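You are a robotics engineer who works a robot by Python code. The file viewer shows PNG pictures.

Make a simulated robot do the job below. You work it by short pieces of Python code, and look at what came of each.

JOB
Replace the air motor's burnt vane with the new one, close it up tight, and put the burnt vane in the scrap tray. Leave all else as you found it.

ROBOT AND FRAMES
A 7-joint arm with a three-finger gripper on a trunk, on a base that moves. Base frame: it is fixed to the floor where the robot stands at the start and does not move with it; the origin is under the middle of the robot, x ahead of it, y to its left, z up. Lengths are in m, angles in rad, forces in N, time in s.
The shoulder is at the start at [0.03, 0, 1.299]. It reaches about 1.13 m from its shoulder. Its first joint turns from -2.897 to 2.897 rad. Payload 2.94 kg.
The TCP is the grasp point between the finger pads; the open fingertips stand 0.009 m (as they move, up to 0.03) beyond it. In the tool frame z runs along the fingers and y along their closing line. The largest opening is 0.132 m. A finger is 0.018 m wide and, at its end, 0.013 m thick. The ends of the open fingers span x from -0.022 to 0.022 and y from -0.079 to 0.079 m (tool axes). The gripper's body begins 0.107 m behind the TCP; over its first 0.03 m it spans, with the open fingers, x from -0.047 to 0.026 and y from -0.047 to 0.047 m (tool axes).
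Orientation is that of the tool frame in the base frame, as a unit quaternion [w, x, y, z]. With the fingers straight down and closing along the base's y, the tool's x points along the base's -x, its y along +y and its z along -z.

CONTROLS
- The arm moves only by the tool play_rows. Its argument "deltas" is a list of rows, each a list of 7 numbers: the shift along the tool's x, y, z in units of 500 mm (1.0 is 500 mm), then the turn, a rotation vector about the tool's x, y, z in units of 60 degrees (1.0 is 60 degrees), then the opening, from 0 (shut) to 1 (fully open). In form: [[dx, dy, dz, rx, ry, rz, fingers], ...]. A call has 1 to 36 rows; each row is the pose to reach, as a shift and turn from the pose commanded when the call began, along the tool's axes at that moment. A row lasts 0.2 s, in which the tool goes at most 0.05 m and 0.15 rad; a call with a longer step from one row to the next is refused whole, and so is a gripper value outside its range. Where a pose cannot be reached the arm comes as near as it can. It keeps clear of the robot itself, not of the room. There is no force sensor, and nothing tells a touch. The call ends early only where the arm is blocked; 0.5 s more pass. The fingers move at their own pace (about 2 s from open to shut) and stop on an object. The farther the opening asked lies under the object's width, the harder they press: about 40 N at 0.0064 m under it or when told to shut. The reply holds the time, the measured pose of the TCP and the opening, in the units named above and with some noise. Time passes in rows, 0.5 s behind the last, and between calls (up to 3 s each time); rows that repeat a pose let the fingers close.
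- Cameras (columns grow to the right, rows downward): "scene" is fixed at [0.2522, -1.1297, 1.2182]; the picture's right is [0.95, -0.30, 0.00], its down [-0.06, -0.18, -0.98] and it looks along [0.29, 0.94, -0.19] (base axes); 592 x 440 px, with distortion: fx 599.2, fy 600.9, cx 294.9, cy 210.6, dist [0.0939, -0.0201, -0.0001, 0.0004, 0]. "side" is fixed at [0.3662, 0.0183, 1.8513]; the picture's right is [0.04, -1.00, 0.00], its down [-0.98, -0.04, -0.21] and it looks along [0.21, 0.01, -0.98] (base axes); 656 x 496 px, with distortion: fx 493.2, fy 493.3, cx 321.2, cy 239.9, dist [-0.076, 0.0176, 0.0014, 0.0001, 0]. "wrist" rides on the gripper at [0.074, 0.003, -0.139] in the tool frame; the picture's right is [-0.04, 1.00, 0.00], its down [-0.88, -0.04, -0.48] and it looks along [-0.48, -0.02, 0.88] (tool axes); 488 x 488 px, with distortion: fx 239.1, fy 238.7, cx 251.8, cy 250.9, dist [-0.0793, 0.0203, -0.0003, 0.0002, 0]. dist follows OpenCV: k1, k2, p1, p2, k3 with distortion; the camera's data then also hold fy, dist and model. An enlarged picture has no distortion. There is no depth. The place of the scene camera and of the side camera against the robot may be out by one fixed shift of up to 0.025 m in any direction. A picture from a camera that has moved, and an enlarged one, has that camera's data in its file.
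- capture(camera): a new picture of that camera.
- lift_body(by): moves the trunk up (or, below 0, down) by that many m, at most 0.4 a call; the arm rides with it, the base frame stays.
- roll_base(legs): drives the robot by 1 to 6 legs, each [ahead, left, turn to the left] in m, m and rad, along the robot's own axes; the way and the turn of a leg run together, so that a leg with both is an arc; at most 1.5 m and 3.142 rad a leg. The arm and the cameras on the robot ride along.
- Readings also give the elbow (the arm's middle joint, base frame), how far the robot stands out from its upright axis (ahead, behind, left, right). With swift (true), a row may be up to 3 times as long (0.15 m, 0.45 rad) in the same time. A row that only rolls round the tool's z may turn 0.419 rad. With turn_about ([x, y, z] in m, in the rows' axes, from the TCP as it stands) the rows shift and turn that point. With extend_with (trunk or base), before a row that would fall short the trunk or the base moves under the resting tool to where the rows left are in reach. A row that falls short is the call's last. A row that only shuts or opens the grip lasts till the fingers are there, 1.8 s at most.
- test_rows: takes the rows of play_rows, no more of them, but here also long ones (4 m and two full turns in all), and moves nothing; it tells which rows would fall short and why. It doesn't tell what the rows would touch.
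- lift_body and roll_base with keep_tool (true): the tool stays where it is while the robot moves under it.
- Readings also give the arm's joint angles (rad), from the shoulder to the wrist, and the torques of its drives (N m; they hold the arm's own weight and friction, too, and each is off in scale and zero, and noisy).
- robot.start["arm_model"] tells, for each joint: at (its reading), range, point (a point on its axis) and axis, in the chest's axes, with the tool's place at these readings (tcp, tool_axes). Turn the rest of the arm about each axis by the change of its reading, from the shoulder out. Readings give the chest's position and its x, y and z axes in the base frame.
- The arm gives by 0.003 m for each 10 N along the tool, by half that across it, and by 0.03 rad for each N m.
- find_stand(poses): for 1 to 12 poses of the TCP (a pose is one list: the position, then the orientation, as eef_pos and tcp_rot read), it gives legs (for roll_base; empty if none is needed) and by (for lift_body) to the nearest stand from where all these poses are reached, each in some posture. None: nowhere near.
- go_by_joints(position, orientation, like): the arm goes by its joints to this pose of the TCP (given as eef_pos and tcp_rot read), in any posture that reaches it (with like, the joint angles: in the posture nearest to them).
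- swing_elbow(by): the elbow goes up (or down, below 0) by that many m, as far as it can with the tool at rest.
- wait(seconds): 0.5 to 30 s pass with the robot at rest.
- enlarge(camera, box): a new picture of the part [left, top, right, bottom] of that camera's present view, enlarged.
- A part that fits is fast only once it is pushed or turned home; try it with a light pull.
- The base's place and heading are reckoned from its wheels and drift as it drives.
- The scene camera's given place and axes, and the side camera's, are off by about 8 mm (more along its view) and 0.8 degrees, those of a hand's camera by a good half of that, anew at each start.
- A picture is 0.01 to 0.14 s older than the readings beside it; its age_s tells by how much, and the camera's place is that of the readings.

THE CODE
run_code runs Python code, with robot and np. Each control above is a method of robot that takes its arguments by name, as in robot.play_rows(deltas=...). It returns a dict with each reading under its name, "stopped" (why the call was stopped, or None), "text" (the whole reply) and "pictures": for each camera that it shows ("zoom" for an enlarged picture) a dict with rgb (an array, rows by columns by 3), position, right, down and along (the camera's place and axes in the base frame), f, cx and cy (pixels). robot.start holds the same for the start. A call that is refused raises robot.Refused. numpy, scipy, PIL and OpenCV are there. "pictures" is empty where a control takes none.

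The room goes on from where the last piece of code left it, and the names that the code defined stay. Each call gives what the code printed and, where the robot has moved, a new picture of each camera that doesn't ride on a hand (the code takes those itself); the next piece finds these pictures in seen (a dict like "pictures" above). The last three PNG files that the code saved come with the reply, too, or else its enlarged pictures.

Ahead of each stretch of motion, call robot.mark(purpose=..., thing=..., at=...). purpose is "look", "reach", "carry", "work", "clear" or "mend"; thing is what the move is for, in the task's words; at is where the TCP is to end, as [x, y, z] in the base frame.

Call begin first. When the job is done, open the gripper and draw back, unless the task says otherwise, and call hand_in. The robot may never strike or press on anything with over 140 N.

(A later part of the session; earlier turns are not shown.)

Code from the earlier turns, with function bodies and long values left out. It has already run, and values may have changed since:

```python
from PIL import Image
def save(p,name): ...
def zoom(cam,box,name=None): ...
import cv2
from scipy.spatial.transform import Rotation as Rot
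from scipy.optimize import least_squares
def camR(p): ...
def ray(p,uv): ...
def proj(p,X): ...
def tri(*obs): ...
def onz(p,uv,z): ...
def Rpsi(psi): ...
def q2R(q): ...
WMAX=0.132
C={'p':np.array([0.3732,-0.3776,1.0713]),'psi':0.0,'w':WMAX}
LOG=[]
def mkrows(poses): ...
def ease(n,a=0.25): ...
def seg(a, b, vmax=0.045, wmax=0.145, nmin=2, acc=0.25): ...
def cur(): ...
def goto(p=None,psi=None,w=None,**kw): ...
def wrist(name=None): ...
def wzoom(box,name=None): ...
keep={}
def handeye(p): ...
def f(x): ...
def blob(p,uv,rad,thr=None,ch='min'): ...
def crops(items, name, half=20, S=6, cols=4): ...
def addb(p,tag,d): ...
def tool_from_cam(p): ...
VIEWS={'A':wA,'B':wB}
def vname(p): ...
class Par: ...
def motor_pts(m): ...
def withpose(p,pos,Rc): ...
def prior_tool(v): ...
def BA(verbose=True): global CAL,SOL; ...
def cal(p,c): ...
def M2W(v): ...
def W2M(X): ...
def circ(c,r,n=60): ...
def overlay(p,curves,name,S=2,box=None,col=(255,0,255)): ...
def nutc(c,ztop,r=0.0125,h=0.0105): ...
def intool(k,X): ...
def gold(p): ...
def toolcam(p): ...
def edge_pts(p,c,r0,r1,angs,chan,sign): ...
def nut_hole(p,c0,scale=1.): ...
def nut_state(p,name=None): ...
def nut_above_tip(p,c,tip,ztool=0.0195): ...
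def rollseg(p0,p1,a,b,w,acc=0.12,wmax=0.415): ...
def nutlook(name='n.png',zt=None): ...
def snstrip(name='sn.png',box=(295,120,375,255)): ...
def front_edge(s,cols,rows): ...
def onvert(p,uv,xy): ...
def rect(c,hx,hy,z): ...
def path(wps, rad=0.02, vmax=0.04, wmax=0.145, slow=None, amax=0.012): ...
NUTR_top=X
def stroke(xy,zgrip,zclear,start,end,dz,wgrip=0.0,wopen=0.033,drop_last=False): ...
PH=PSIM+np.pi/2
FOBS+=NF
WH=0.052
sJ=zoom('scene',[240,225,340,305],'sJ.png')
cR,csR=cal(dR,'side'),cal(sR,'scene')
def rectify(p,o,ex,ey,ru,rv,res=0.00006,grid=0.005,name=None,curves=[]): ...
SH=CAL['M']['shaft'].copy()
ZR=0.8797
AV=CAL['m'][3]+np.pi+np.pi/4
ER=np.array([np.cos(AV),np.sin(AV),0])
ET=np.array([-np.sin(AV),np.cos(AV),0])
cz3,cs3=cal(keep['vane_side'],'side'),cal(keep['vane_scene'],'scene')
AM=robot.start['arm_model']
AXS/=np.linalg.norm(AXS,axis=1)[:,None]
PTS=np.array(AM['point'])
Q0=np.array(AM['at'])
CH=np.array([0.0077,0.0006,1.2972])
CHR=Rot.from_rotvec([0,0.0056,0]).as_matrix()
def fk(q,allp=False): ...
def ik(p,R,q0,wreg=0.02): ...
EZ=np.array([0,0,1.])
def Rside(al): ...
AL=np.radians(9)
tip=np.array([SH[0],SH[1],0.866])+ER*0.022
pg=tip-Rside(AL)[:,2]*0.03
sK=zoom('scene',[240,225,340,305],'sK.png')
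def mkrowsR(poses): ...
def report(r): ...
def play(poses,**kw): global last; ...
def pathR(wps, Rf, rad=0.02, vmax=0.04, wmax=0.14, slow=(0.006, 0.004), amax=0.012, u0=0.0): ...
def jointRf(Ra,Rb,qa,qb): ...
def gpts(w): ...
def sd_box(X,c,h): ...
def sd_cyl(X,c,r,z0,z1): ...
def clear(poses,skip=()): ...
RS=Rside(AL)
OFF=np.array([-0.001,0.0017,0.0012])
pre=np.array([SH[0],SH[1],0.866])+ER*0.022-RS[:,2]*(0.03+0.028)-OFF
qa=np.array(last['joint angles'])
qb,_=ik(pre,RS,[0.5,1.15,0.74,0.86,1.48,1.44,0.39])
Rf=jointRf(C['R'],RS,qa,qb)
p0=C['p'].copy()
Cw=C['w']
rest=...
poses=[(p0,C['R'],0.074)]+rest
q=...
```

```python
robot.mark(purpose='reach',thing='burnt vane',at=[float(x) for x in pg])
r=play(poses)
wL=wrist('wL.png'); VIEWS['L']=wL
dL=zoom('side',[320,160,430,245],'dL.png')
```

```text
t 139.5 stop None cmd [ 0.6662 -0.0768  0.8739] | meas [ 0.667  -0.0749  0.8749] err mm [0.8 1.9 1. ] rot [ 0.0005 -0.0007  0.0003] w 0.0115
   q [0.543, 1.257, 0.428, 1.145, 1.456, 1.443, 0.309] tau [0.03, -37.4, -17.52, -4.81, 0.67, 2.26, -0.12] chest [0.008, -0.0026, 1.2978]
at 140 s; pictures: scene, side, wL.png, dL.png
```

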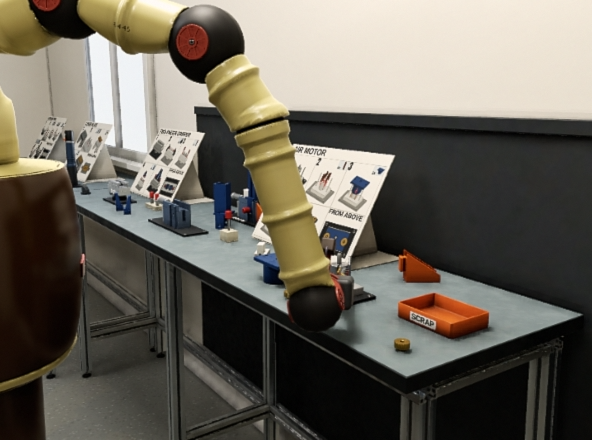

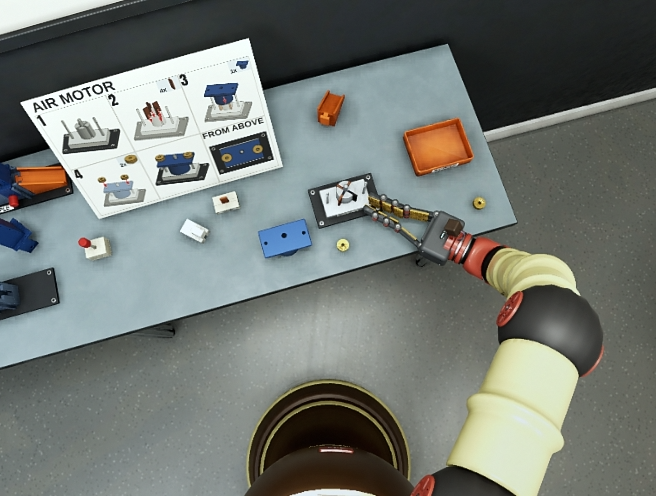

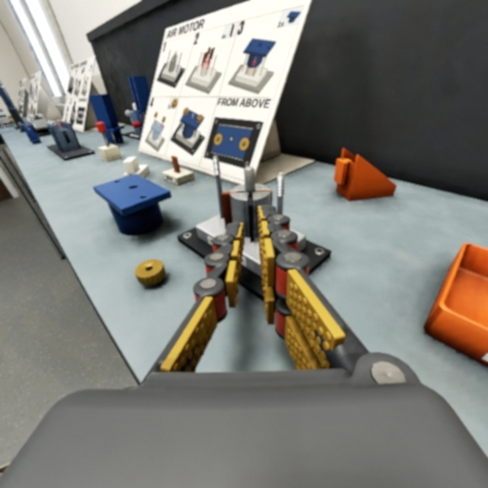

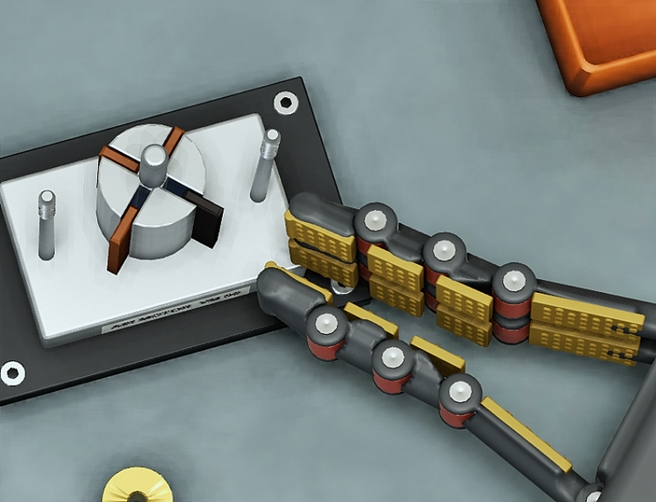

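```python
wLz=wzoom([170,135,340,305],'wLz.png'); dL2=zoom('side',[335,172,400,222],'dL2.png')
c=cal(wLz,'w'); pr={k:proj(c,v).round(1) for k,v in CAL['M'].items()}; print(pr)
crops([(wLz,pr[k]) for k in pr],'c.png',half=20,S=5,cols=4)
```

```text
{'scrNL': array([ 51. , 299.6]), 'scrNR': array([289.1, 460.1]), 'scrFL': array([184.7, 233.3]), 'scrFR': array([424.2, 346. ]), 'studL': array([129.7,  75.9]), 'studR': array([315.5, 129.2]), 'shaft': array([225.3, 111.9])}
at 140 s; pictures: wLz.png, dL2.png, c.png
```

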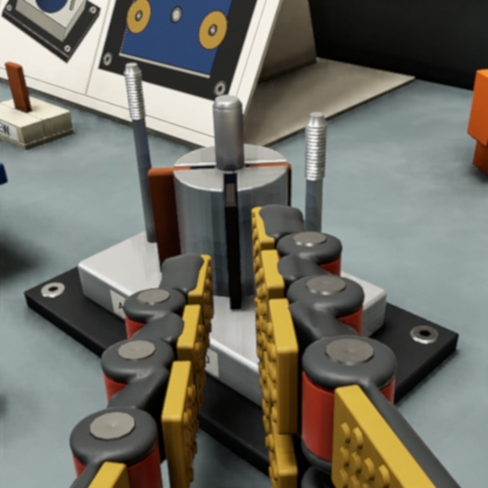

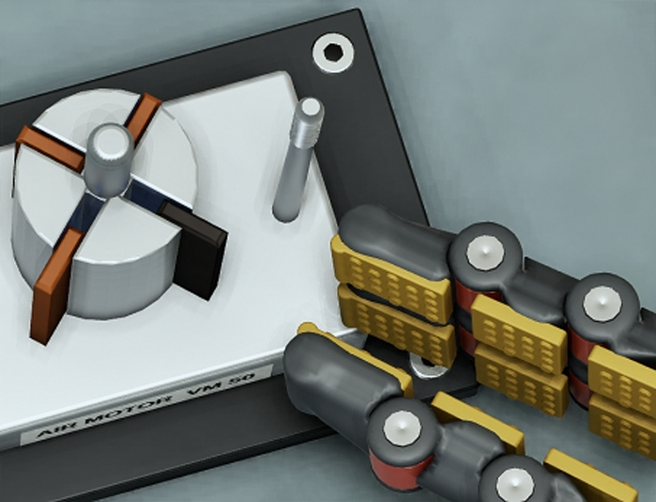

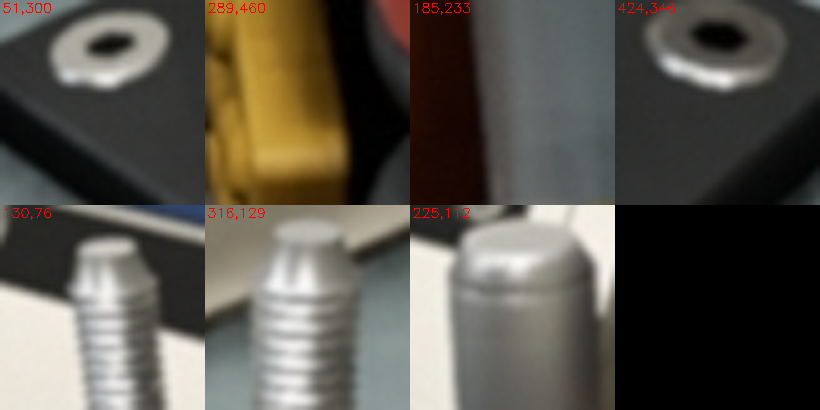

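```python
it=addb(wLz,'w',{'scrNL':((52.5,288.5),0,0),'scrFR':((423.7,333.0),0,0),'studL':((131.2,64.2),0,0),'studR':((315.2,114.5),0,0),'shaft':((226.5,99.3),0,0)})
it+=addb(dL,'side',{'scrNL':((13,373),12,.5),'scrFR':((286,102),12,.5),'studL':((46.5,197),5,.7),'studR':((272.5,135),5,.7)})
NF=[]
for pic,cam,xx,sd,ft,uv,rad in [(dL,'side',(1,.013),1,'p1',(374,219),11),(dL,'side',(1,.013),1,'p2',(444,249),11),(dL,'side',(1,.013),1,'p3',(513,281),11),(dL,'side',(1,0),-1,'p1',(326,324),11),(dL,'side',(1,0),-1,'p2',(393,355),11),(dL,'side',(1,0),-1,'p3',(460,391),11),
  (wLz,'w',(1,.013),1,'p1',(310,237),0),(wLz,'w',(1,.013),1,'p2',(326,284.5),0),(wLz,'w',(1,.013),1,'p3',(349,349),0),(wLz,'w',(1,0),-1,'p1',(153,295),0),(wLz,'w',(1,0),-1,'p2',(136,349),0),(wLz,'w',(1,0),-1,'p3',(113,424),0)]:
    q=blob(pic,uv,rad,.5) if rad else np.array(uv); NF.append((cam,pic,'L',xx,sd,ft,q))
FOBS+=NF
crops(it+[(o[1],o[6],[o[6]]) for o in NF],'c.png',half=24,S=3,cols=7)
CAL_old=CAL
BA(True)
```

```text
cost 47.95000959453842
shift [0.0122 0.0023 0.0049] +- [0.0056 0.0057 0.006 ]
sidet [ 0.0027  0.004  -0.0041] +- [0.0056 0.0057 0.0058]
sider [0.008  0.001  0.0037] +- [0.001  0.0013 0.0013]
scenet [ 0.0006 -0.0033  0.0056] +- [0.0056 0.0058 0.0058]
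scener [-0.0017 -0.0011  0.0095] +- [0.0015 0.0012 0.0016]
het [ 0.0024  0.0009 -0.007 ] +- [0.0003 0.0001 0.0009]
her [ 0.0014  0.0056 -0.0022] +- [0.0007 0.0009 0.001 ]
m [ 0.696  -0.0061  0.8276  0.316   0.0361  0.0631  0.0401  0.0001  0.0827  0.0055  0.0775 -0.    ] +- [0.0003 0.0003 0.0007 0.0011 0.0001 0.0002 0.0001 0.0001 0.0003 0.0001 0.0003 0.0001]
a [0.0104] +- [0.0001]
vtA [-0.0004  0.0002 -0.0005] +- [0.0004 0.0004 0.0005]
vrA [-0.0002 -0.0005  0.0002] +- [0.001  0.0011 0.001 ]
vtB [-0.0006  0.0003  0.0001] +- [0.0004 0.0004 0.0004]
vrB [-0.0002 -0.0001  0.    ] +- [0.0009 0.001  0.0009]
vtC [ 0.0005  0.0003 -0.    ] +- [0.0003 0.0004 0.0004]
vrC [0.0001 0.0008 0.0005] +- [0.001  0.0011 0.001 ]
vtD [-0.0003 -0.0006 -0.0002] +- [0.0004 0.0004 0.0005]
vrD [ 0.     -0.0001 -0.0011] +- [0.0011 0.0011 0.0012]
vtF [0.0003 0.0005 0.0005] +- [0.0004 0.0004 0.0004]
vrF [-0.0005 -0.0001  0.0002] +- [0.0011 0.0011 0.001 ]
vtG [ 0.0001  0.     -0.0001] +- [0.0004 0.0004 0.0004]
vrG [ 0.0002 -0.0001 -0.    ] +- [0.0011 0.001  0.001 ]
vtH [ 0.0005 -0.0003  0.0007] +- [0.0003 0.0003 0.0004]
vrH [-0.      0.      0.0004] +- [0.0011 0.001  0.001 ]
vtI [-0. -0.  0.] +- [0.0009 0.0009 0.0009]
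vrI [-0. -0.  0.] +- [0.0012 0.0012 0.0012]
vtJ [ 0.0003 -0.0001 -0.0004] +- [0.0004 0.0005 0.0005]
vrJ [-0.0004 -0.0003 -0.    ] +- [0.0011 0.0011 0.0011]
vtL [-0.0006 -0.0003 -0.    ] +- [0.0004 0.0006 0.0006]
vrL [-0.0001  0.0001 -0.0002] +- [0.0011 0.0011 0.001 ]
p1B [0.0329 0.0001] +- [0.0002 0.0008]
p2B [ 0.0335 -0.0261] +- [0.0002 0.0008]
p1A [ 0.038  -0.0002] +- [0.0002 0.0008]
p2A [ 0.0387 -0.026 ] +- [0.0003 0.0009]
p3A [ 0.0393 -0.0519] +- [0.0002 0.0008]
p3B [ 0.0339 -0.0523] +- [0.0004 0.0008]
tipB [0.0202 0.027 ] +- [0.0003 0.0011]
tipA [0.0254 0.0284] +- [0.0003 0.001 ]
p1C [ 0.031  -0.0007] +- [0.0003 0.0008]
p2C [ 0.0318 -0.0265] +- [0.0002 0.0008]
p3C [ 0.0324 -0.0519] +- [0.0002 0.0008]
p1D [ 0.0241 -0.0009] +- [0.0002 0.0009]
p2D [ 0.0251 -0.0265] +- [0.0002 0.0009]
p3D [ 0.0257 -0.0526] +- [0.0002 0.0008]
p1F [ 0.0303 -0.0004] +- [0.0002 0.0009]
p2F [ 0.0307 -0.0259] +- [0.0002 0.0009]
p3F [ 0.0314 -0.0519] +- [0.0002 0.0008]
p1H [ 0.0499 -0.0025] +- [0.0002 0.0008]
p2H [ 0.0502 -0.0285] +- [0.0003 0.0008]
p3H [ 0.0508 -0.0543] +- [0.0004 0.0009]
p1G [ 0.0242 -0.001 ] +- [0.0001 0.0008]
p2G [ 0.025  -0.0271] +- [0.0003 0.0008]
p3G [ 0.0258 -0.0529] +- [0.0003 0.0008]
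p1L [ 0.0186 -0.0013] +- [0.0002 0.0008]
p2L [ 0.0192 -0.0274] +- [0.0001 0.0008]
p3L [ 0.0197 -0.0533] +- [0.0001 0.0008]
  res ('side', None, 'shaft') [ 0.1 -2.2]
  res ('w', 'G', 'p1', -1) [-2.1 -0.2]
studL [0.6837 0.0321 0.9103]
studR [ 0.7086 -0.0441  0.9103]
shaft [ 0.7012 -0.0044  0.9051]
A true-cmd [-1.549   1.9327  3.1862] true-meas [-0.449  -0.3673 -1.8138] true-cam [-0.3246  0.8532  0.7869]
B true-cmd [-0.9214  1.8123  0.6788] true-meas [-0.9214  0.6123 -0.6212] true-cam [-0.2868 -0.0839  0.8157]
C true-cmd [-1.827   1.4133  0.8905] true-meas [ 0.073   1.2133 -0.3095] true-cam [ 0.8919 -0.6495  0.2976]
D true-cmd [-0.8932  2.4845  2.1685] true-meas [-0.7932 -1.0155 -1.0315] true-cam [ 0.258  -0.1691  0.6674]
F true-cmd [-2.0546  1.7778  0.9964] true-meas [ 0.8454  0.5778 -0.1036] true-cam [-0.1638  0.3776  1.0949]
G true-cmd [-0.7305  1.1747  1.2426] true-meas [-0.8605 -0.0743 -0.4574] true-cam [1.068  0.1377 0.2679]
H true-cmd [-0.7725  1.5966  2.0276] true-meas [-0.2317 -0.3582 -0.1724] true-cam [ 1.2387 -0.2509  1.493 ]
I true-cmd [-1.9135  2.8431  1.9836] true-meas [-0.2727  0.5883 -0.8164] true-cam [ 0.2727 -0.5883  0.8164]
J true-cmd [-1.5077  2.4927  0.5051] true-meas [ 0.3409 -0.7393 -0.9949] true-cam [0.341  0.5127 0.1648]
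L true-cmd [-0.1586  2.0204  0.3711] true-meas [-0.9322  0.1238 -0.6557] true-cam [-0.2212 -0.7486  0.5883]
at 140 s; pictures: c.png
```

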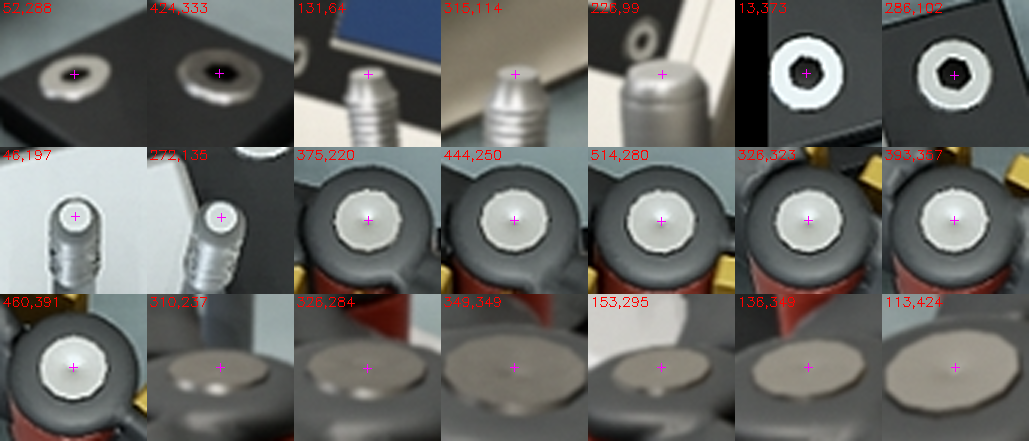

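```python
DZ=CAL['m'][2]-CAL_old['m'][2]; SH=CAL['M']['shaft'].copy(); ZR=0.8797+DZ; ZB=0.8387+DZ; ZT=0.817+DZ; NUTR_top=NUTR_top+[0,0,DZ]
AV=CAL['m'][3]+1.25*np.pi; ER=np.array([np.cos(AV),np.sin(AV),0]); ET=np.array([-np.sin(AV),np.cos(AV),0]); print(DZ,ZR,ZB,ZT)
def SP(r,t,z): return np.array([SH[0],SH[1],z])+ER*r+ET*t
def inslot(X): d=np.array(X)-SH; return np.array([d@ER*1e3,d@ET*1e3,X[2]*1e3])
t,R=CAL['T']['L']; c2=cal(dL2,'side')
def onplane(p,uv,o,n): a,d=ray(p,uv); return a+d*((np.array(o)-a)@n)/(d@n)
for nm,uv,x in[('pair tip',(332,240),.022),('thumb tip',(302,324),.009),('pair back',(360,205),.018)]:
    X=onplane(c2,uv,t+R[:,0]*x,R[:,0]); print(nm,R.T@(X-t)*1e3,inslot(X))
for nm,X in[('vane top outer',SP(.0276,0,ZR)),('vane bottom outer',SP(.0276,0,ZB)),('rotor top edge',SP(.019,0,ZR)),('stud',CAL['M']['studR'])]: print(nm,intool('L',X))
print('TCP',inslot(t),'rot err',Rot.from_matrix(R@Rside(AL).T).as_rotvec())
def boxc(o,ex,ey,ez):
    o,ex,ey,ez=map(np.array,(o,ex,ey,ez)); b=[o,o+ex,o+ex+ey,o+ey,o]
    return [np.array(b),np.array(b)+ez]+[np.array([v,v+ez]) for v in b[:4]]
def vane_at(r0,tt,z0): return boxc(SP(r0,tt-.002,z0),ER*.015,ET*.004,EZ*.04)
def pads(t,R,w,zt=0.027):
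    f=lambda x0,x1,y:np.array([t+R@np.array(v) for v in[(x0,y,0.005),(x0,y,zt),(x1,y,zt),(x1,y,0.005),(x0,y,0.005)]])
    return [f(-.009,.009,-w/2),f(.004,.022,w/2),f(-.022,-.004,w/2)]
cv_=vane_at(.0126,0,ZB)+pads(t,R,0.0115)+[circ(SP(0,0,ZR),.019)]
overlay(c2,cv_,'o1.png',S=2,box=[0,60,520,460]); overlay(cal(wLz,'w'),cv_,'o2.png',S=3,box=[130,120,350,370]);
```

```text
0.003264853637052534 0.8829648536370526 0.8419648536370525 0.8202648536370525
pair tip [22.      7.3592 27.9057] [ 47.6919   7.8942 891.6206]
thumb tip [ 9.     -7.4785 27.76  ] [ 49.8446  -6.9361 878.7907]
pair back [18.     17.9848 27.3412] [ 48.8904  18.5212 887.7668]
vane top outer [16.5941 -0.5723 49.0905]
vane bottom outer [-23.9025  -0.6064  55.4958]
rotor top edge [17.9376 -0.5852 57.5849]
stud [42.873  23.9878 40.4287]
TCP [ 78.681    0.503  874.2443] rot err [-0.0002 -0.0008 -0.0015]
at 140 s; pictures: o1.png, o2.png
```

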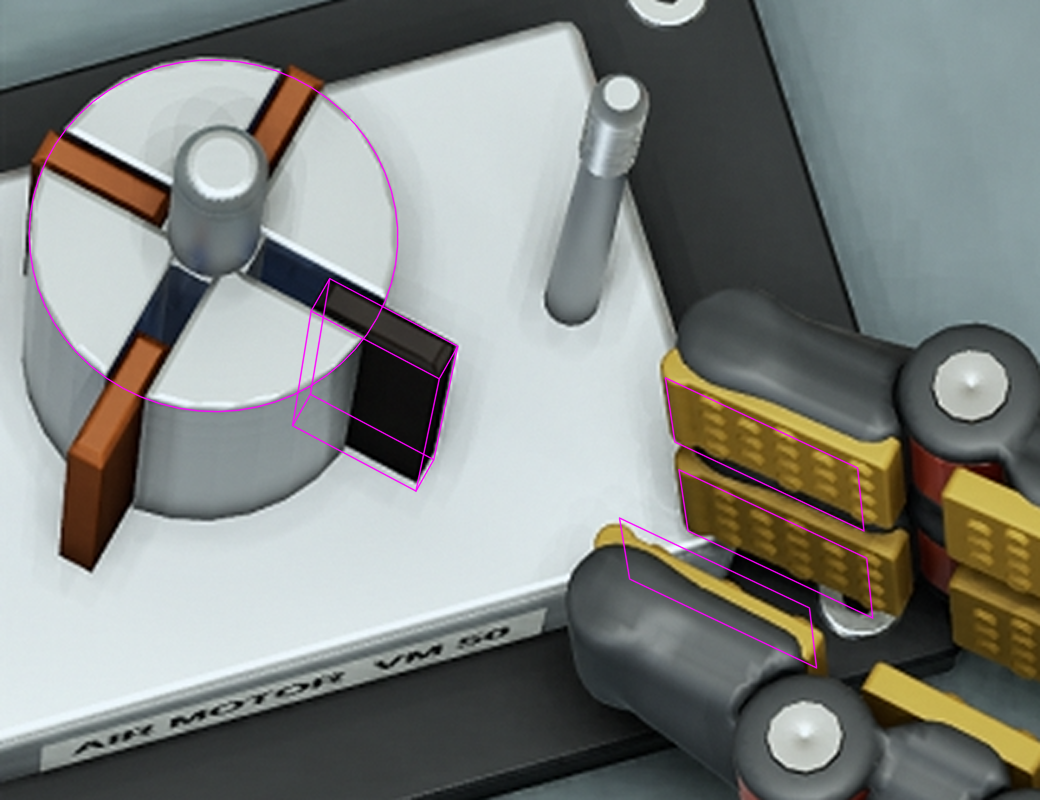

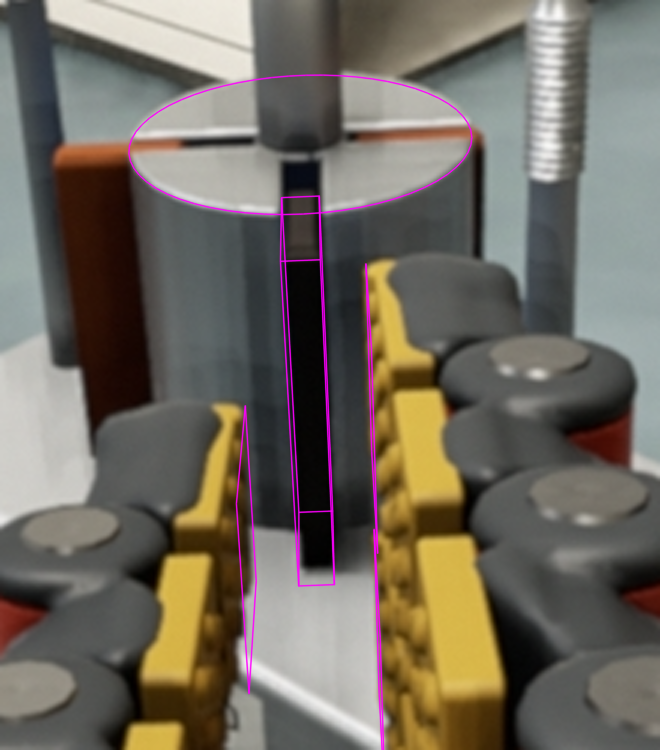

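```python
p0=C['p'].copy(); d=RS@np.array([0.0025,-0.0006,0.0295])
s=[0.2,0.45,0.68,0.86,0.96,1.0]
r=play([(p0+d*k+RS@np.array([0.0025,-0.0006,0])*(min(1,2*k)-k),RS,0.011) for k in s])
wM=wrist(); VIEWS['M']=wM; wMz=wzoom([170,135,340,305],'wMz.png'); dM=zoom('side',[335,172,400,222],'dM.png')
```

```text
t 141.0 stop None cmd [ 0.6791 -0.0502  0.8717] | meas [ 0.6782 -0.0487  0.8753] err mm [-0.9  1.5  3.6] rot [ 0.0005 -0.0007  0.0003] w 0.0115
   q [0.496, 1.257, 0.431, 1.145, 1.501, 1.429, 0.307] tau [-0.82, -37.8, -17.27, -5.3, 0.67, 2.26, -0.03] chest [0.0082, -0.0023, 1.2978]
at 141 s; pictures: scene, side, wMz.png, dM.png
```

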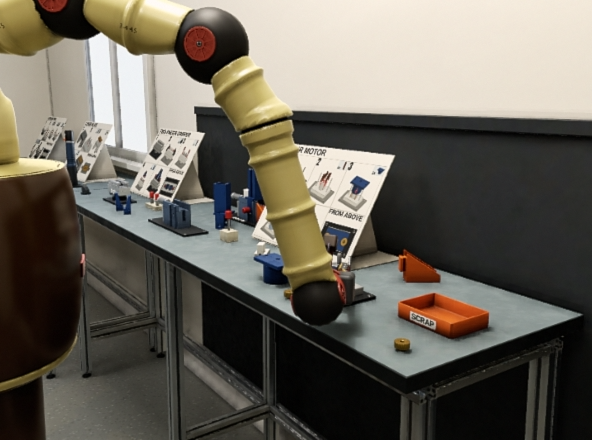

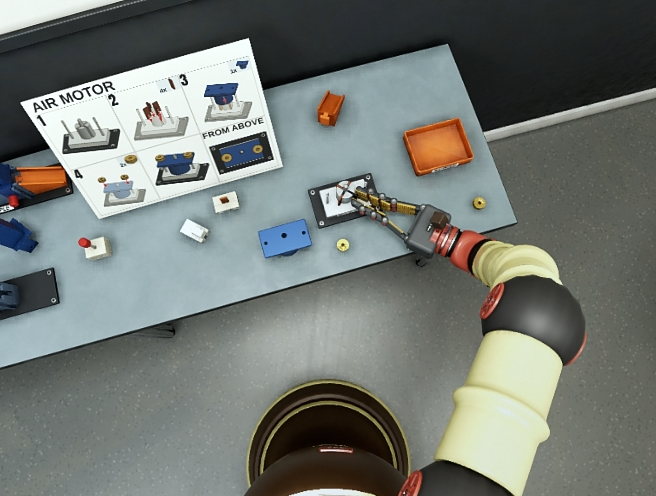

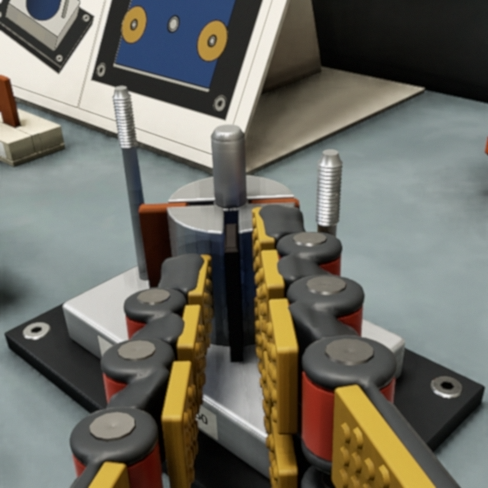

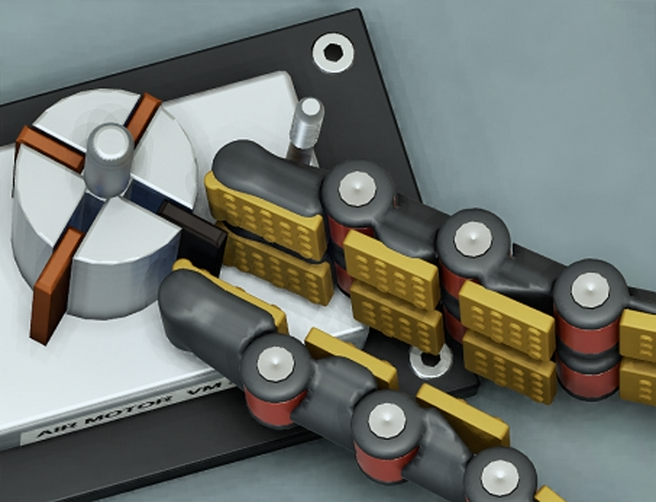

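```python
it=addb(wMz,'w',{'scrNL':((36,330),0,0),'scrFR':((446,385),0,0),'studL':((121,88.5),0,0),'studR':((330.7,152.3),0,0),'shaft':((227.3,129.5),0,0)})
it+=addb(dM,'side',{'scrFR':((333,52),20,.5),'studR':((311,106),8,.75)})
NF=[]
for pic,cam,xx,sd,ft,uv,rad in [(dM,'side',(1,.013),1,'p1',(357,188),18),(dM,'side',(1,.013),1,'p2',(473,239),18),(dM,'side',(1,.013),1,'p3',(590,290),18),(dM,'side',(1,0),-1,'p1',(276,364),18),(dM,'side',(1,0),-1,'p2',(388,421),18),(dM,'side',(1,0),-1,'p3',(500,478),18),
  (wMz,'w',(1,.013),1,'p1',(310,237),0),(wMz,'w',(1,.013),1,'p2',(326,284.5),0),(wMz,'w',(1,.013),1,'p3',(349,349),0),(wMz,'w',(1,0),-1,'p1',(153,295),0),(wMz,'w',(1,0),-1,'p2',(136,349),0),(wMz,'w',(1,0),-1,'p3',(113,424),0)]:
    q=blob(pic,uv,rad,.5) if rad else np.array(uv); NF.append((cam,pic,'M',xx,sd,ft,q))
FOBS+=NF
crops(it,'c.png',half=24,S=3,cols=7)
BA(False); print(CAL['m'],CAL['het']); SH=CAL['M']['shaft'].copy(); dz=CAL['m'][2]-0.8276; print(dz)
t,R=CAL['T']['M']; print('TCP',inslot(t),'true-cmd',(t-C['p'])*1e3)
for nm,X in[('vane top outer',SP(.0276,0,ZR+dz)),('vane bottom outer',SP(.0276,0,ZB+dz)),('rotor top edge',SP(.019,0,ZR+dz))]: print(nm,intool('M',X))
overlay(cal(dM,'side'),vane_at(.0126,0,ZB+dz)+pads(t,R,0.0115,0.0278)+[circ(SP(0,0,ZR+dz),.019)],'o1.png',S=3,box=[60,100,380,400]);
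```

```text
[ 0.696  -0.0061  0.8279  0.3163  0.0361  0.0631  0.0401  0.0002  0.0827  0.0055  0.0775 -0.    ] [ 0.0764  0.0039 -0.1462]
0.00033530248259638906
TCP [ 49.5522   0.0496 873.6042] true-cmd [-0.2028  1.528   1.8766]
vane top outer [12.9978 -0.0876 20.1733]
vane bottom outer [-27.5015  -0.1128  26.5612]
rotor top edge [14.3377 -0.1049 28.6682]
at 141 s; pictures: c.png, o1.png
```

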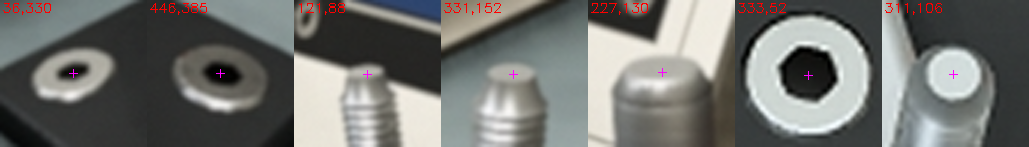

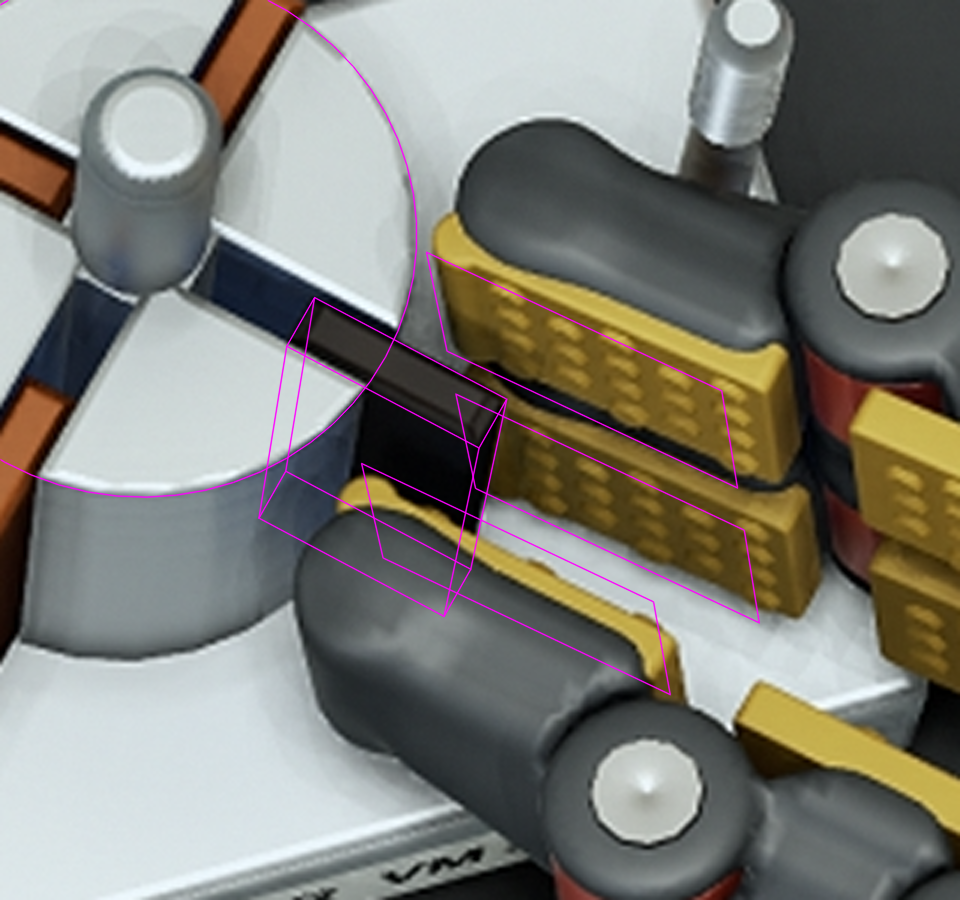

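```python
ZR+=dz; ZB+=dz; ZT+=dz
WV=0.0015
robot.mark(purpose='work',thing='burnt vane',at=[0.679,-0.049,0.923])
p0=C['p'].copy()
r=play([(p0,RS,WV)]+[(p0+[0,0,d],RS,WV) for d in(0.002,0.005,0.009,0.013)])
wNz=wzoom([170,135,340,305],'wNz.png'); dN=zoom('side',[335,172,400,222],'dN.png')
```

```text
t 143.3 stop None cmd [ 0.6791 -0.0502  0.8847] | meas [ 0.6786 -0.048   0.8866] err mm [-0.5  2.2  1.9] rot [ 0.0004 -0.0008 -0.0021] w 0.0039
   q [0.496, 1.218, 0.44, 1.176, 1.504, 1.428, 0.304] tau [-0.6, -36.44, -17.75, -4.17, -0.19, 2.83, 0.06] chest [0.0069, -0.003, 1.2973]
at 143 s; pictures: scene, side, wNz.png, dN.png
```

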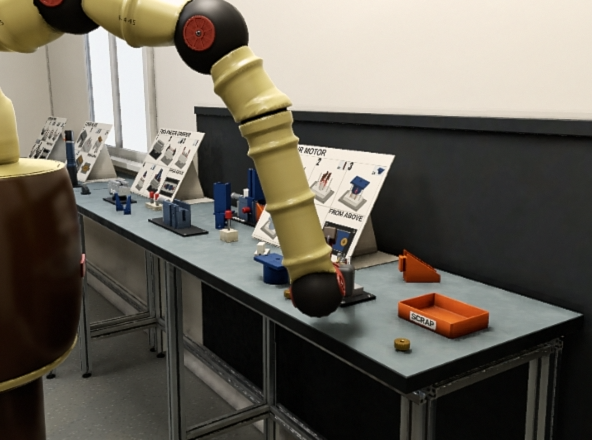

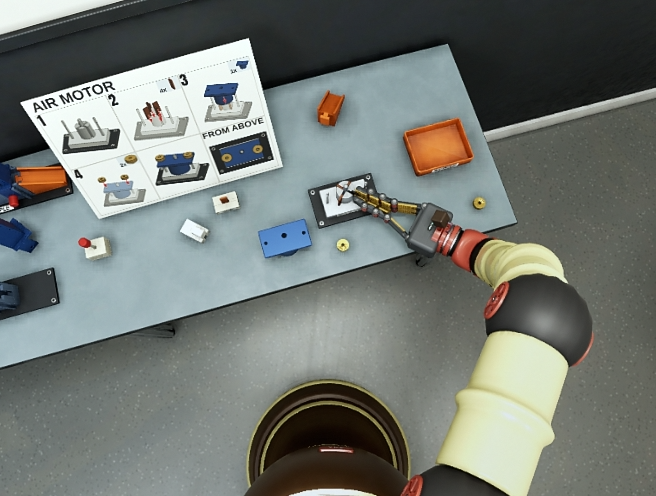

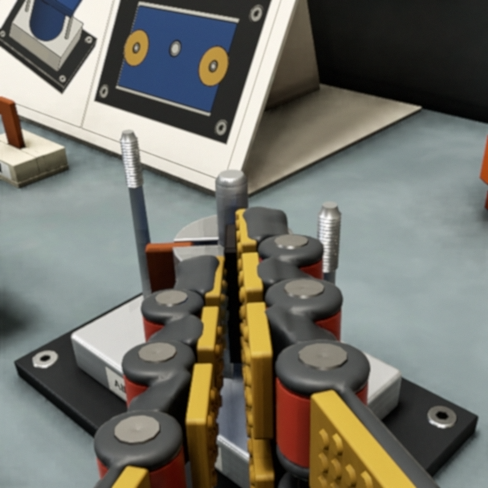

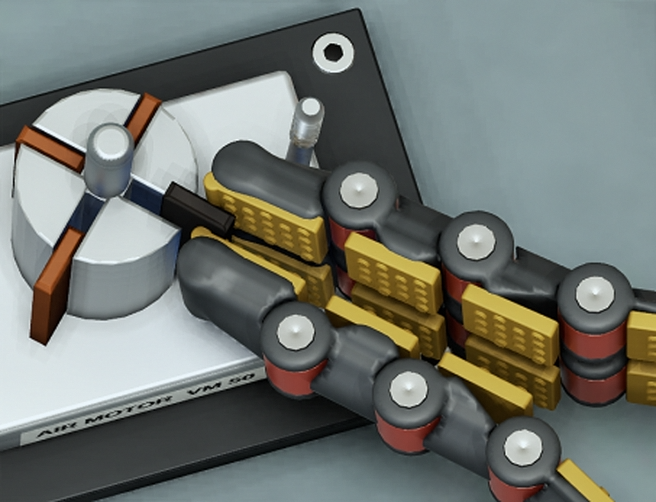

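```python
TR=np.array([CAL['g']('f'+k) for k in('tNL','tNR','tFR','tFL')]); TC=TR.mean(0); print(TR,TC,W2M(TC))
def clear(poses,skip=(),extra=None):
    best={}
    for i,(p,R,w) in enumerate(poses):
        R=R if np.ndim(R)==2 else Rpsi(R); G=gpts(max(w,0.004)); G[:,2]-=0.0022
        if extra is not None: G=np.vstack([G,extra])
        X=np.array(p)+OFF+G@R.T; X[:,2]-=0.0035; Mx=W2M(X); Mx[:,2]=X[:,2]; tc=W2M(TC)
        D={'table':sd_box(Mx,[0.15,0.6,0.8],[0.297,0.95,0.017]),'plate':sd_box(Mx,[0,0,0.82],[.0445,.0715,.005]),'block':sd_box(Mx,[0,0,0.83],[.029,.05,.0087]),
           'rotor':sd_cyl(X,SH,.019,.83,.8797),'shaft':sd_cyl(X,SH,.0045,.83,.902),'studL':sd_cyl(X,CAL['M']['studL'],.003,.83,.907),'studR':sd_cyl(X,CAL['M']['studR'],.003,.83,.907),
           'housing':sd_box(Mx,[-0.055,0.145,0.843],[.029,.05,.026]),'nutL':sd_cyl(X,np.array([.5955,-.003]),.013,.81,.832),'nutR':sd_cyl(X,NUTR_top,.013,.81,.832),
           'tray':np.maximum(sd_box(Mx,[tc[0],tc[1],0.83],[.05,.066,.017]),-sd_box(Mx,[tc[0],tc[1],0.87],[.044,.06,.05])),'holder':sd_box(Mx,[0.062,0.247,0.824],[.018,.025,.007]),'white':sd_box(Mx,[0.016,0.327,0.835],[.035,.035,.025]),'wedge':sd_box(Mx,[0.21,-0.03,0.845],[.045,.035,.03])}
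        nb=np.array([-0.259,0,0.155]); nb/=np.linalg.norm(nb); db=(Mx-[0.11,0,0.817])@nb
        D['board']=np.hypot(np.maximum(db,0),np.maximum(np.maximum(0.11-Mx[:,1],Mx[:,2]-1.08),0))
        for k,d in D.items():
            if k not in skip and (k not in best or d.min()<best[k][0]): best[k]=(float(d.min()),i)
    print({k:(round(v[0]*1e3,1),v[1]) for k,v in best.items() if v[0]<0.06})
vane_pts=np.array([[13,0,20.2],[-26,0,26.4],[15.3,0,35],[-23.8,0,41.2]])*1e-3
PT_=-1.6; drop=np.array([TC[0]-0.008,TC[1]+0.004,0.8655])
qa=np.array(last['joint angles']); qb,e=ik(drop,Rpsi(PT_),[0.26,1.1,0.4,0.7,0,0.9,1.35]); print(qb,e)
Rf=jointRf(C['R'],Rpsi(PT_),qa,qb)
p0=C['p'].copy()
poses=pathR([(p0+[0,0,0.040],0,WV),(p0+[0,0,0.085],0.06,WV),([drop[0]-0.015,drop[1]+0.012,0.955],0.9,WV),([drop[0],drop[1],0.895],1,WV),(drop,1,WV)],Rf,rad=[0.004,0.025,0.04,0.01],vmax=0.03,amax=0.006,slow=(0.005,0.003))
print(len(poses)); clear(poses[3:],extra=vane_pts); print(robot.test_rows(deltas=mkrowsR(poses))['text'])
robot.mark(purpose='carry',thing='burnt vane',at=[float(x) for x in drop])
r=play(poses); C['psi']=PT_
wO=wrist('wO.png'); sO=zoom('scene',[385,265,495,350],'sO.png'); dO=zoom('side',[325,170,369,210],'dO.png')
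```

```text
[[ 0.7601 -0.1621  0.8493]
 [ 0.7986 -0.2821  0.85  ]
 [ 0.8893 -0.2519  0.8499]
 [ 0.8503 -0.1326  0.8496]] [ 0.8246 -0.2072  0.8497] [ 0.0597 -0.2311  0.0218]
[0.2571 1.2865 0.2864 0.5574 0.003  1.0092 1.3414] 0.0001959023274514951
20
{'table': (5.0, 16), 'rotor': (39.5, 0), 'shaft': (19.8, 0), 'studL': (47.2, 0), 'studR': (18.9, 0), 'tray': (2.0, 16)}
every row is in reach
t 148.4 stop None cmd [ 0.8166 -0.2032  0.8655] | meas [ 0.8147 -0.2027  0.8677] err mm [-1.9  0.5  2.2] rot [-0.0014  0.0043  0.0009] w 0.0039
   q [0.253, 1.3, 0.131, 0.763, 0.002, 0.944, 1.346] tau [-0.14, -45.14, -25.68, -11.9, -0.11, -0.05, -0.02] chest [0.0091, -0.0001, 1.2982]
at 148 s; pictures: scene, side, wO.png, sO.png, dO.png
```

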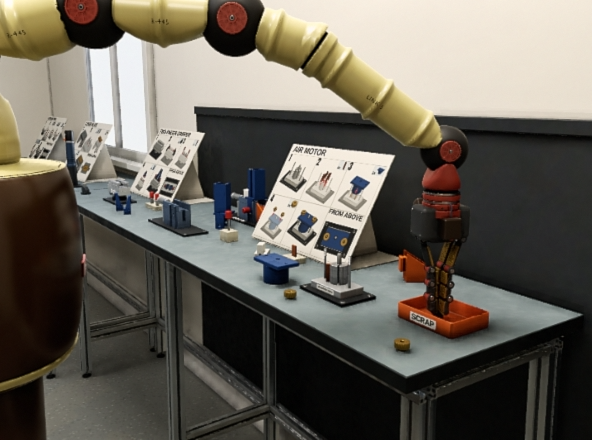

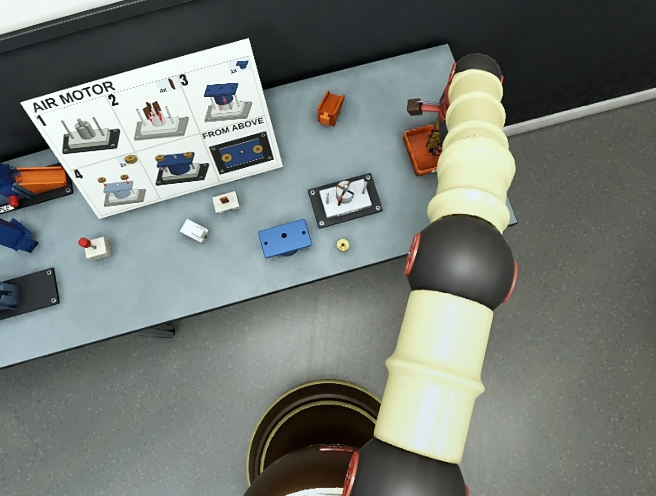

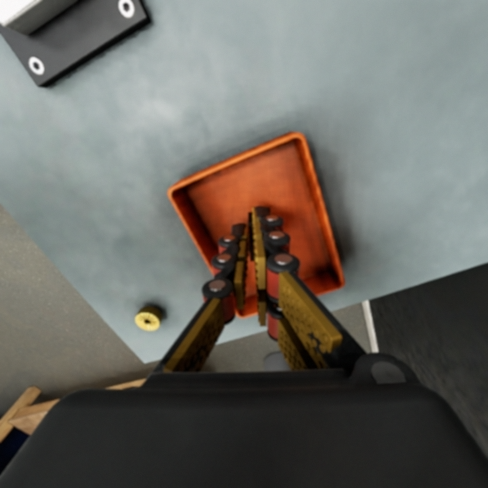

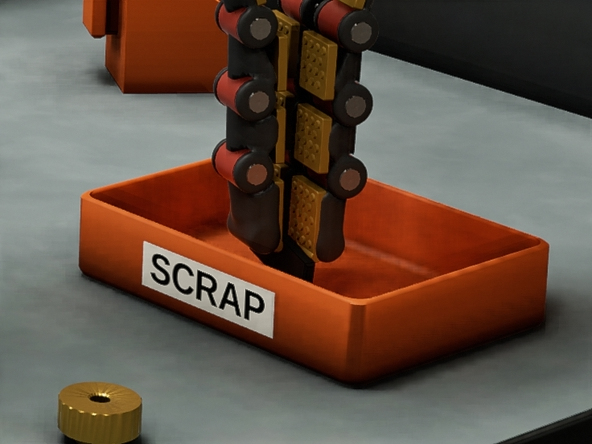

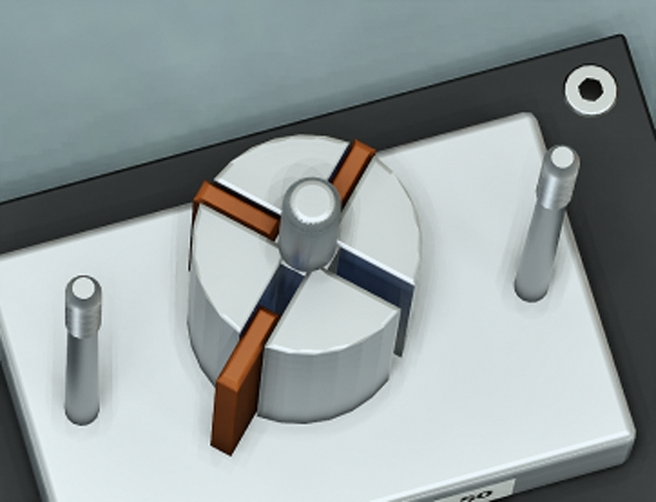

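```python
dV=zoom('side',[205,184,249,220],'dV.png'); sV=zoom('scene',[270,235,320,273],'sV.png')
dHs=zoom('side',[245,208,360,268],'dHs.png'); sHs=zoom('scene',[245,240,315,305])
```

```text
at 148 s; pictures: dV.png, sV.png, dHs.png
```

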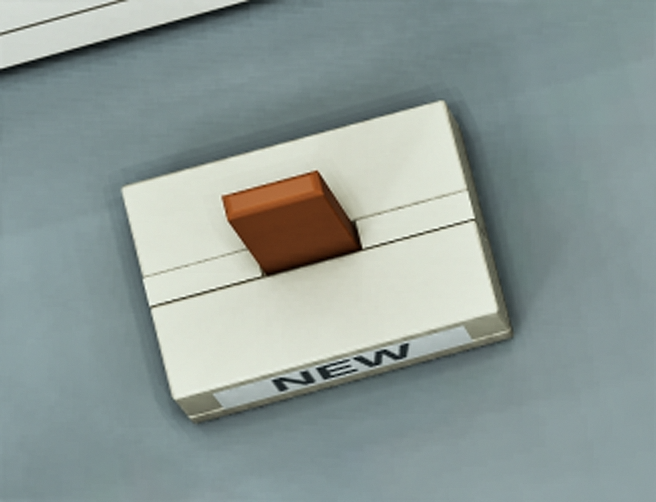

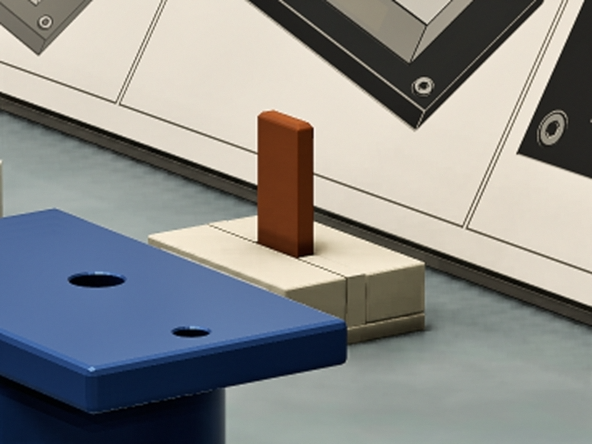

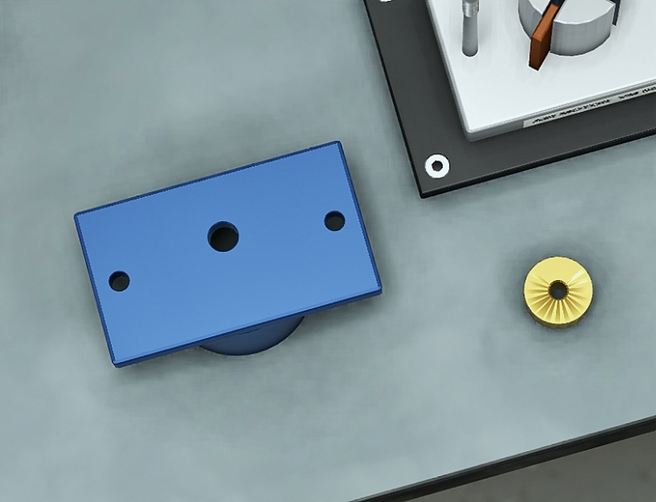

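```python
cV,csV=cal(dV,'side'),cal(sV,'scene')
VT,e=tri((cV,(272.5,191.5)),(csV,(286,117.5))); print('vane top',VT,e,W2M(VT))
hz,e=tri((cV,(498,312)),(cal(keep['vane_scene'],'scene'),(287,290))); print('holder top corner',hz,e)
a=onz(cV,(151,306),hz[2]); b=onz(cV,(474,220),hz[2]); yawV=np.arctan2(*(a-b)[1::-1])-np.pi/2; print('holder yaw',yawV,CAL['m'][3])
cH=cal(dHs,'side'); ZH=ZT+0.052
hL,hR,hS=[onz(cH,uv,ZH) for uv in[(119,281),(334.5,220.5),(223.3,236.5)]]; print('housing',hL,hR,hS,np.linalg.norm(hL-hR),np.arctan2(*(hL-hR)[1::-1])-np.pi/2)
print(tri((cH,(334.5,220.5)),(csV,(191,331.5))),tri((cH,(223.3,236.5)),(csV,(96,280))))
NUTL_top=onz(cH,(558.5,289.5),ZT+0.015); print(NUTL_top)
PV=yawV-np.pi/2; XV=0.0085
gV=VT-Rpsi(PV)[:,0]*XV; gV[2]=VT[2]-0.012+0.0275; print('grip',gV)
hov=gV+[0,0,0.022]-OFF
p0=C['p'].copy(); Cw=C['w']; C['w']=0.018
rest=path([(p0+[0,0,0.035],PT_,0.018),(p0+[-0.02,0.03,0.115],PT_+0.05,0.018),([hov[0]+0.003,hov[1]-0.04,0.975],PV,0.016),([hov[0],hov[1],hov[2]+0.02],PV,0.016),(hov,PV,0.016)],rad=[0.015,0.04,0.04,0.01],vmax=0.048)
C['w']=Cw
poses=[(p0,PT_,0.018)]+rest; print(len(poses)); clear(poses)
```

```text
vane top [0.6804 0.2515 0.8633] [0.0001, 0.0001] [0.0653 0.2497 0.0353]
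holder top corner [0.6714 0.2214 0.8343] [0.0004, 0.0004]
holder yaw 0.311700213735028 0.3162665064379084
housing [0.5841 0.1535 0.8726] [0.6092 0.0777 0.8726] [0.6018 0.1172 0.8726] 0.07984574643857953 0.32047119800436463
(array([0.61  , 0.0778, 0.8697]), [0.0001, 0.0001]) (array([0.6026, 0.1174, 0.8696]), [0.0001, 0.0001])
[ 0.5949 -0.0043  0.8356]
grip [0.6831 0.2434 0.8788]
18
{'table': (18.4, 0), 'shaft': (48.9, 8), 'studL': (47.1, 9), 'studR': (47.4, 7), 'tray': (10.4, 0), 'holder': (38.5, 17), 'white': (37.7, 17), 'board': (46.8, 17)}
at 148 s; pictures: none, as the robot has not moved
```

```python
sK2=zoom('scene',[240,225,340,305])
Image.fromarray(np.hstack([cv2.resize(np.asarray(s['rgb']).astype(np.uint8)[130:345,190:370],None,fx=2,fy=2,interpolation=cv2.INTER_CUBIC) for s in(sJ,sK,sK2)])).save('strip.png')
robot.mark(purpose='clear',thing='burnt vane',at=[0.815,-0.203,0.90])
robot.mark(purpose='reach',thing='new vane',at=[float(x) for x in gV])
r=play(poses)
wP=wrist(); VIEWS['P']=wP; wPz=wzoom([200,165,300,265],'wPz.png'); dT=zoom('side',[390,105,490,190],'dT.png'); sP=zoom('scene',[270,225,330,273])
```

```text
t 153.8 stop None cmd [0.6841 0.2417 0.8996] | meas [0.6829 0.2435 0.9026] err mm [-1.2  1.8  3. ] rot [-0.0016  0.0012 -0.0035] w 0.017
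   q [-0.356, 0.895, 0.337, 1.237, 0.002, 0.667, 1.616] tau [-0.6, -38.35, -23.35, -9.85, -0.04, -0.12, -0.04] chest [0.008, 0.0033, 1.2967]
at 154 s; pictures: scene, side, strip.png, wPz.png, dT.png
```

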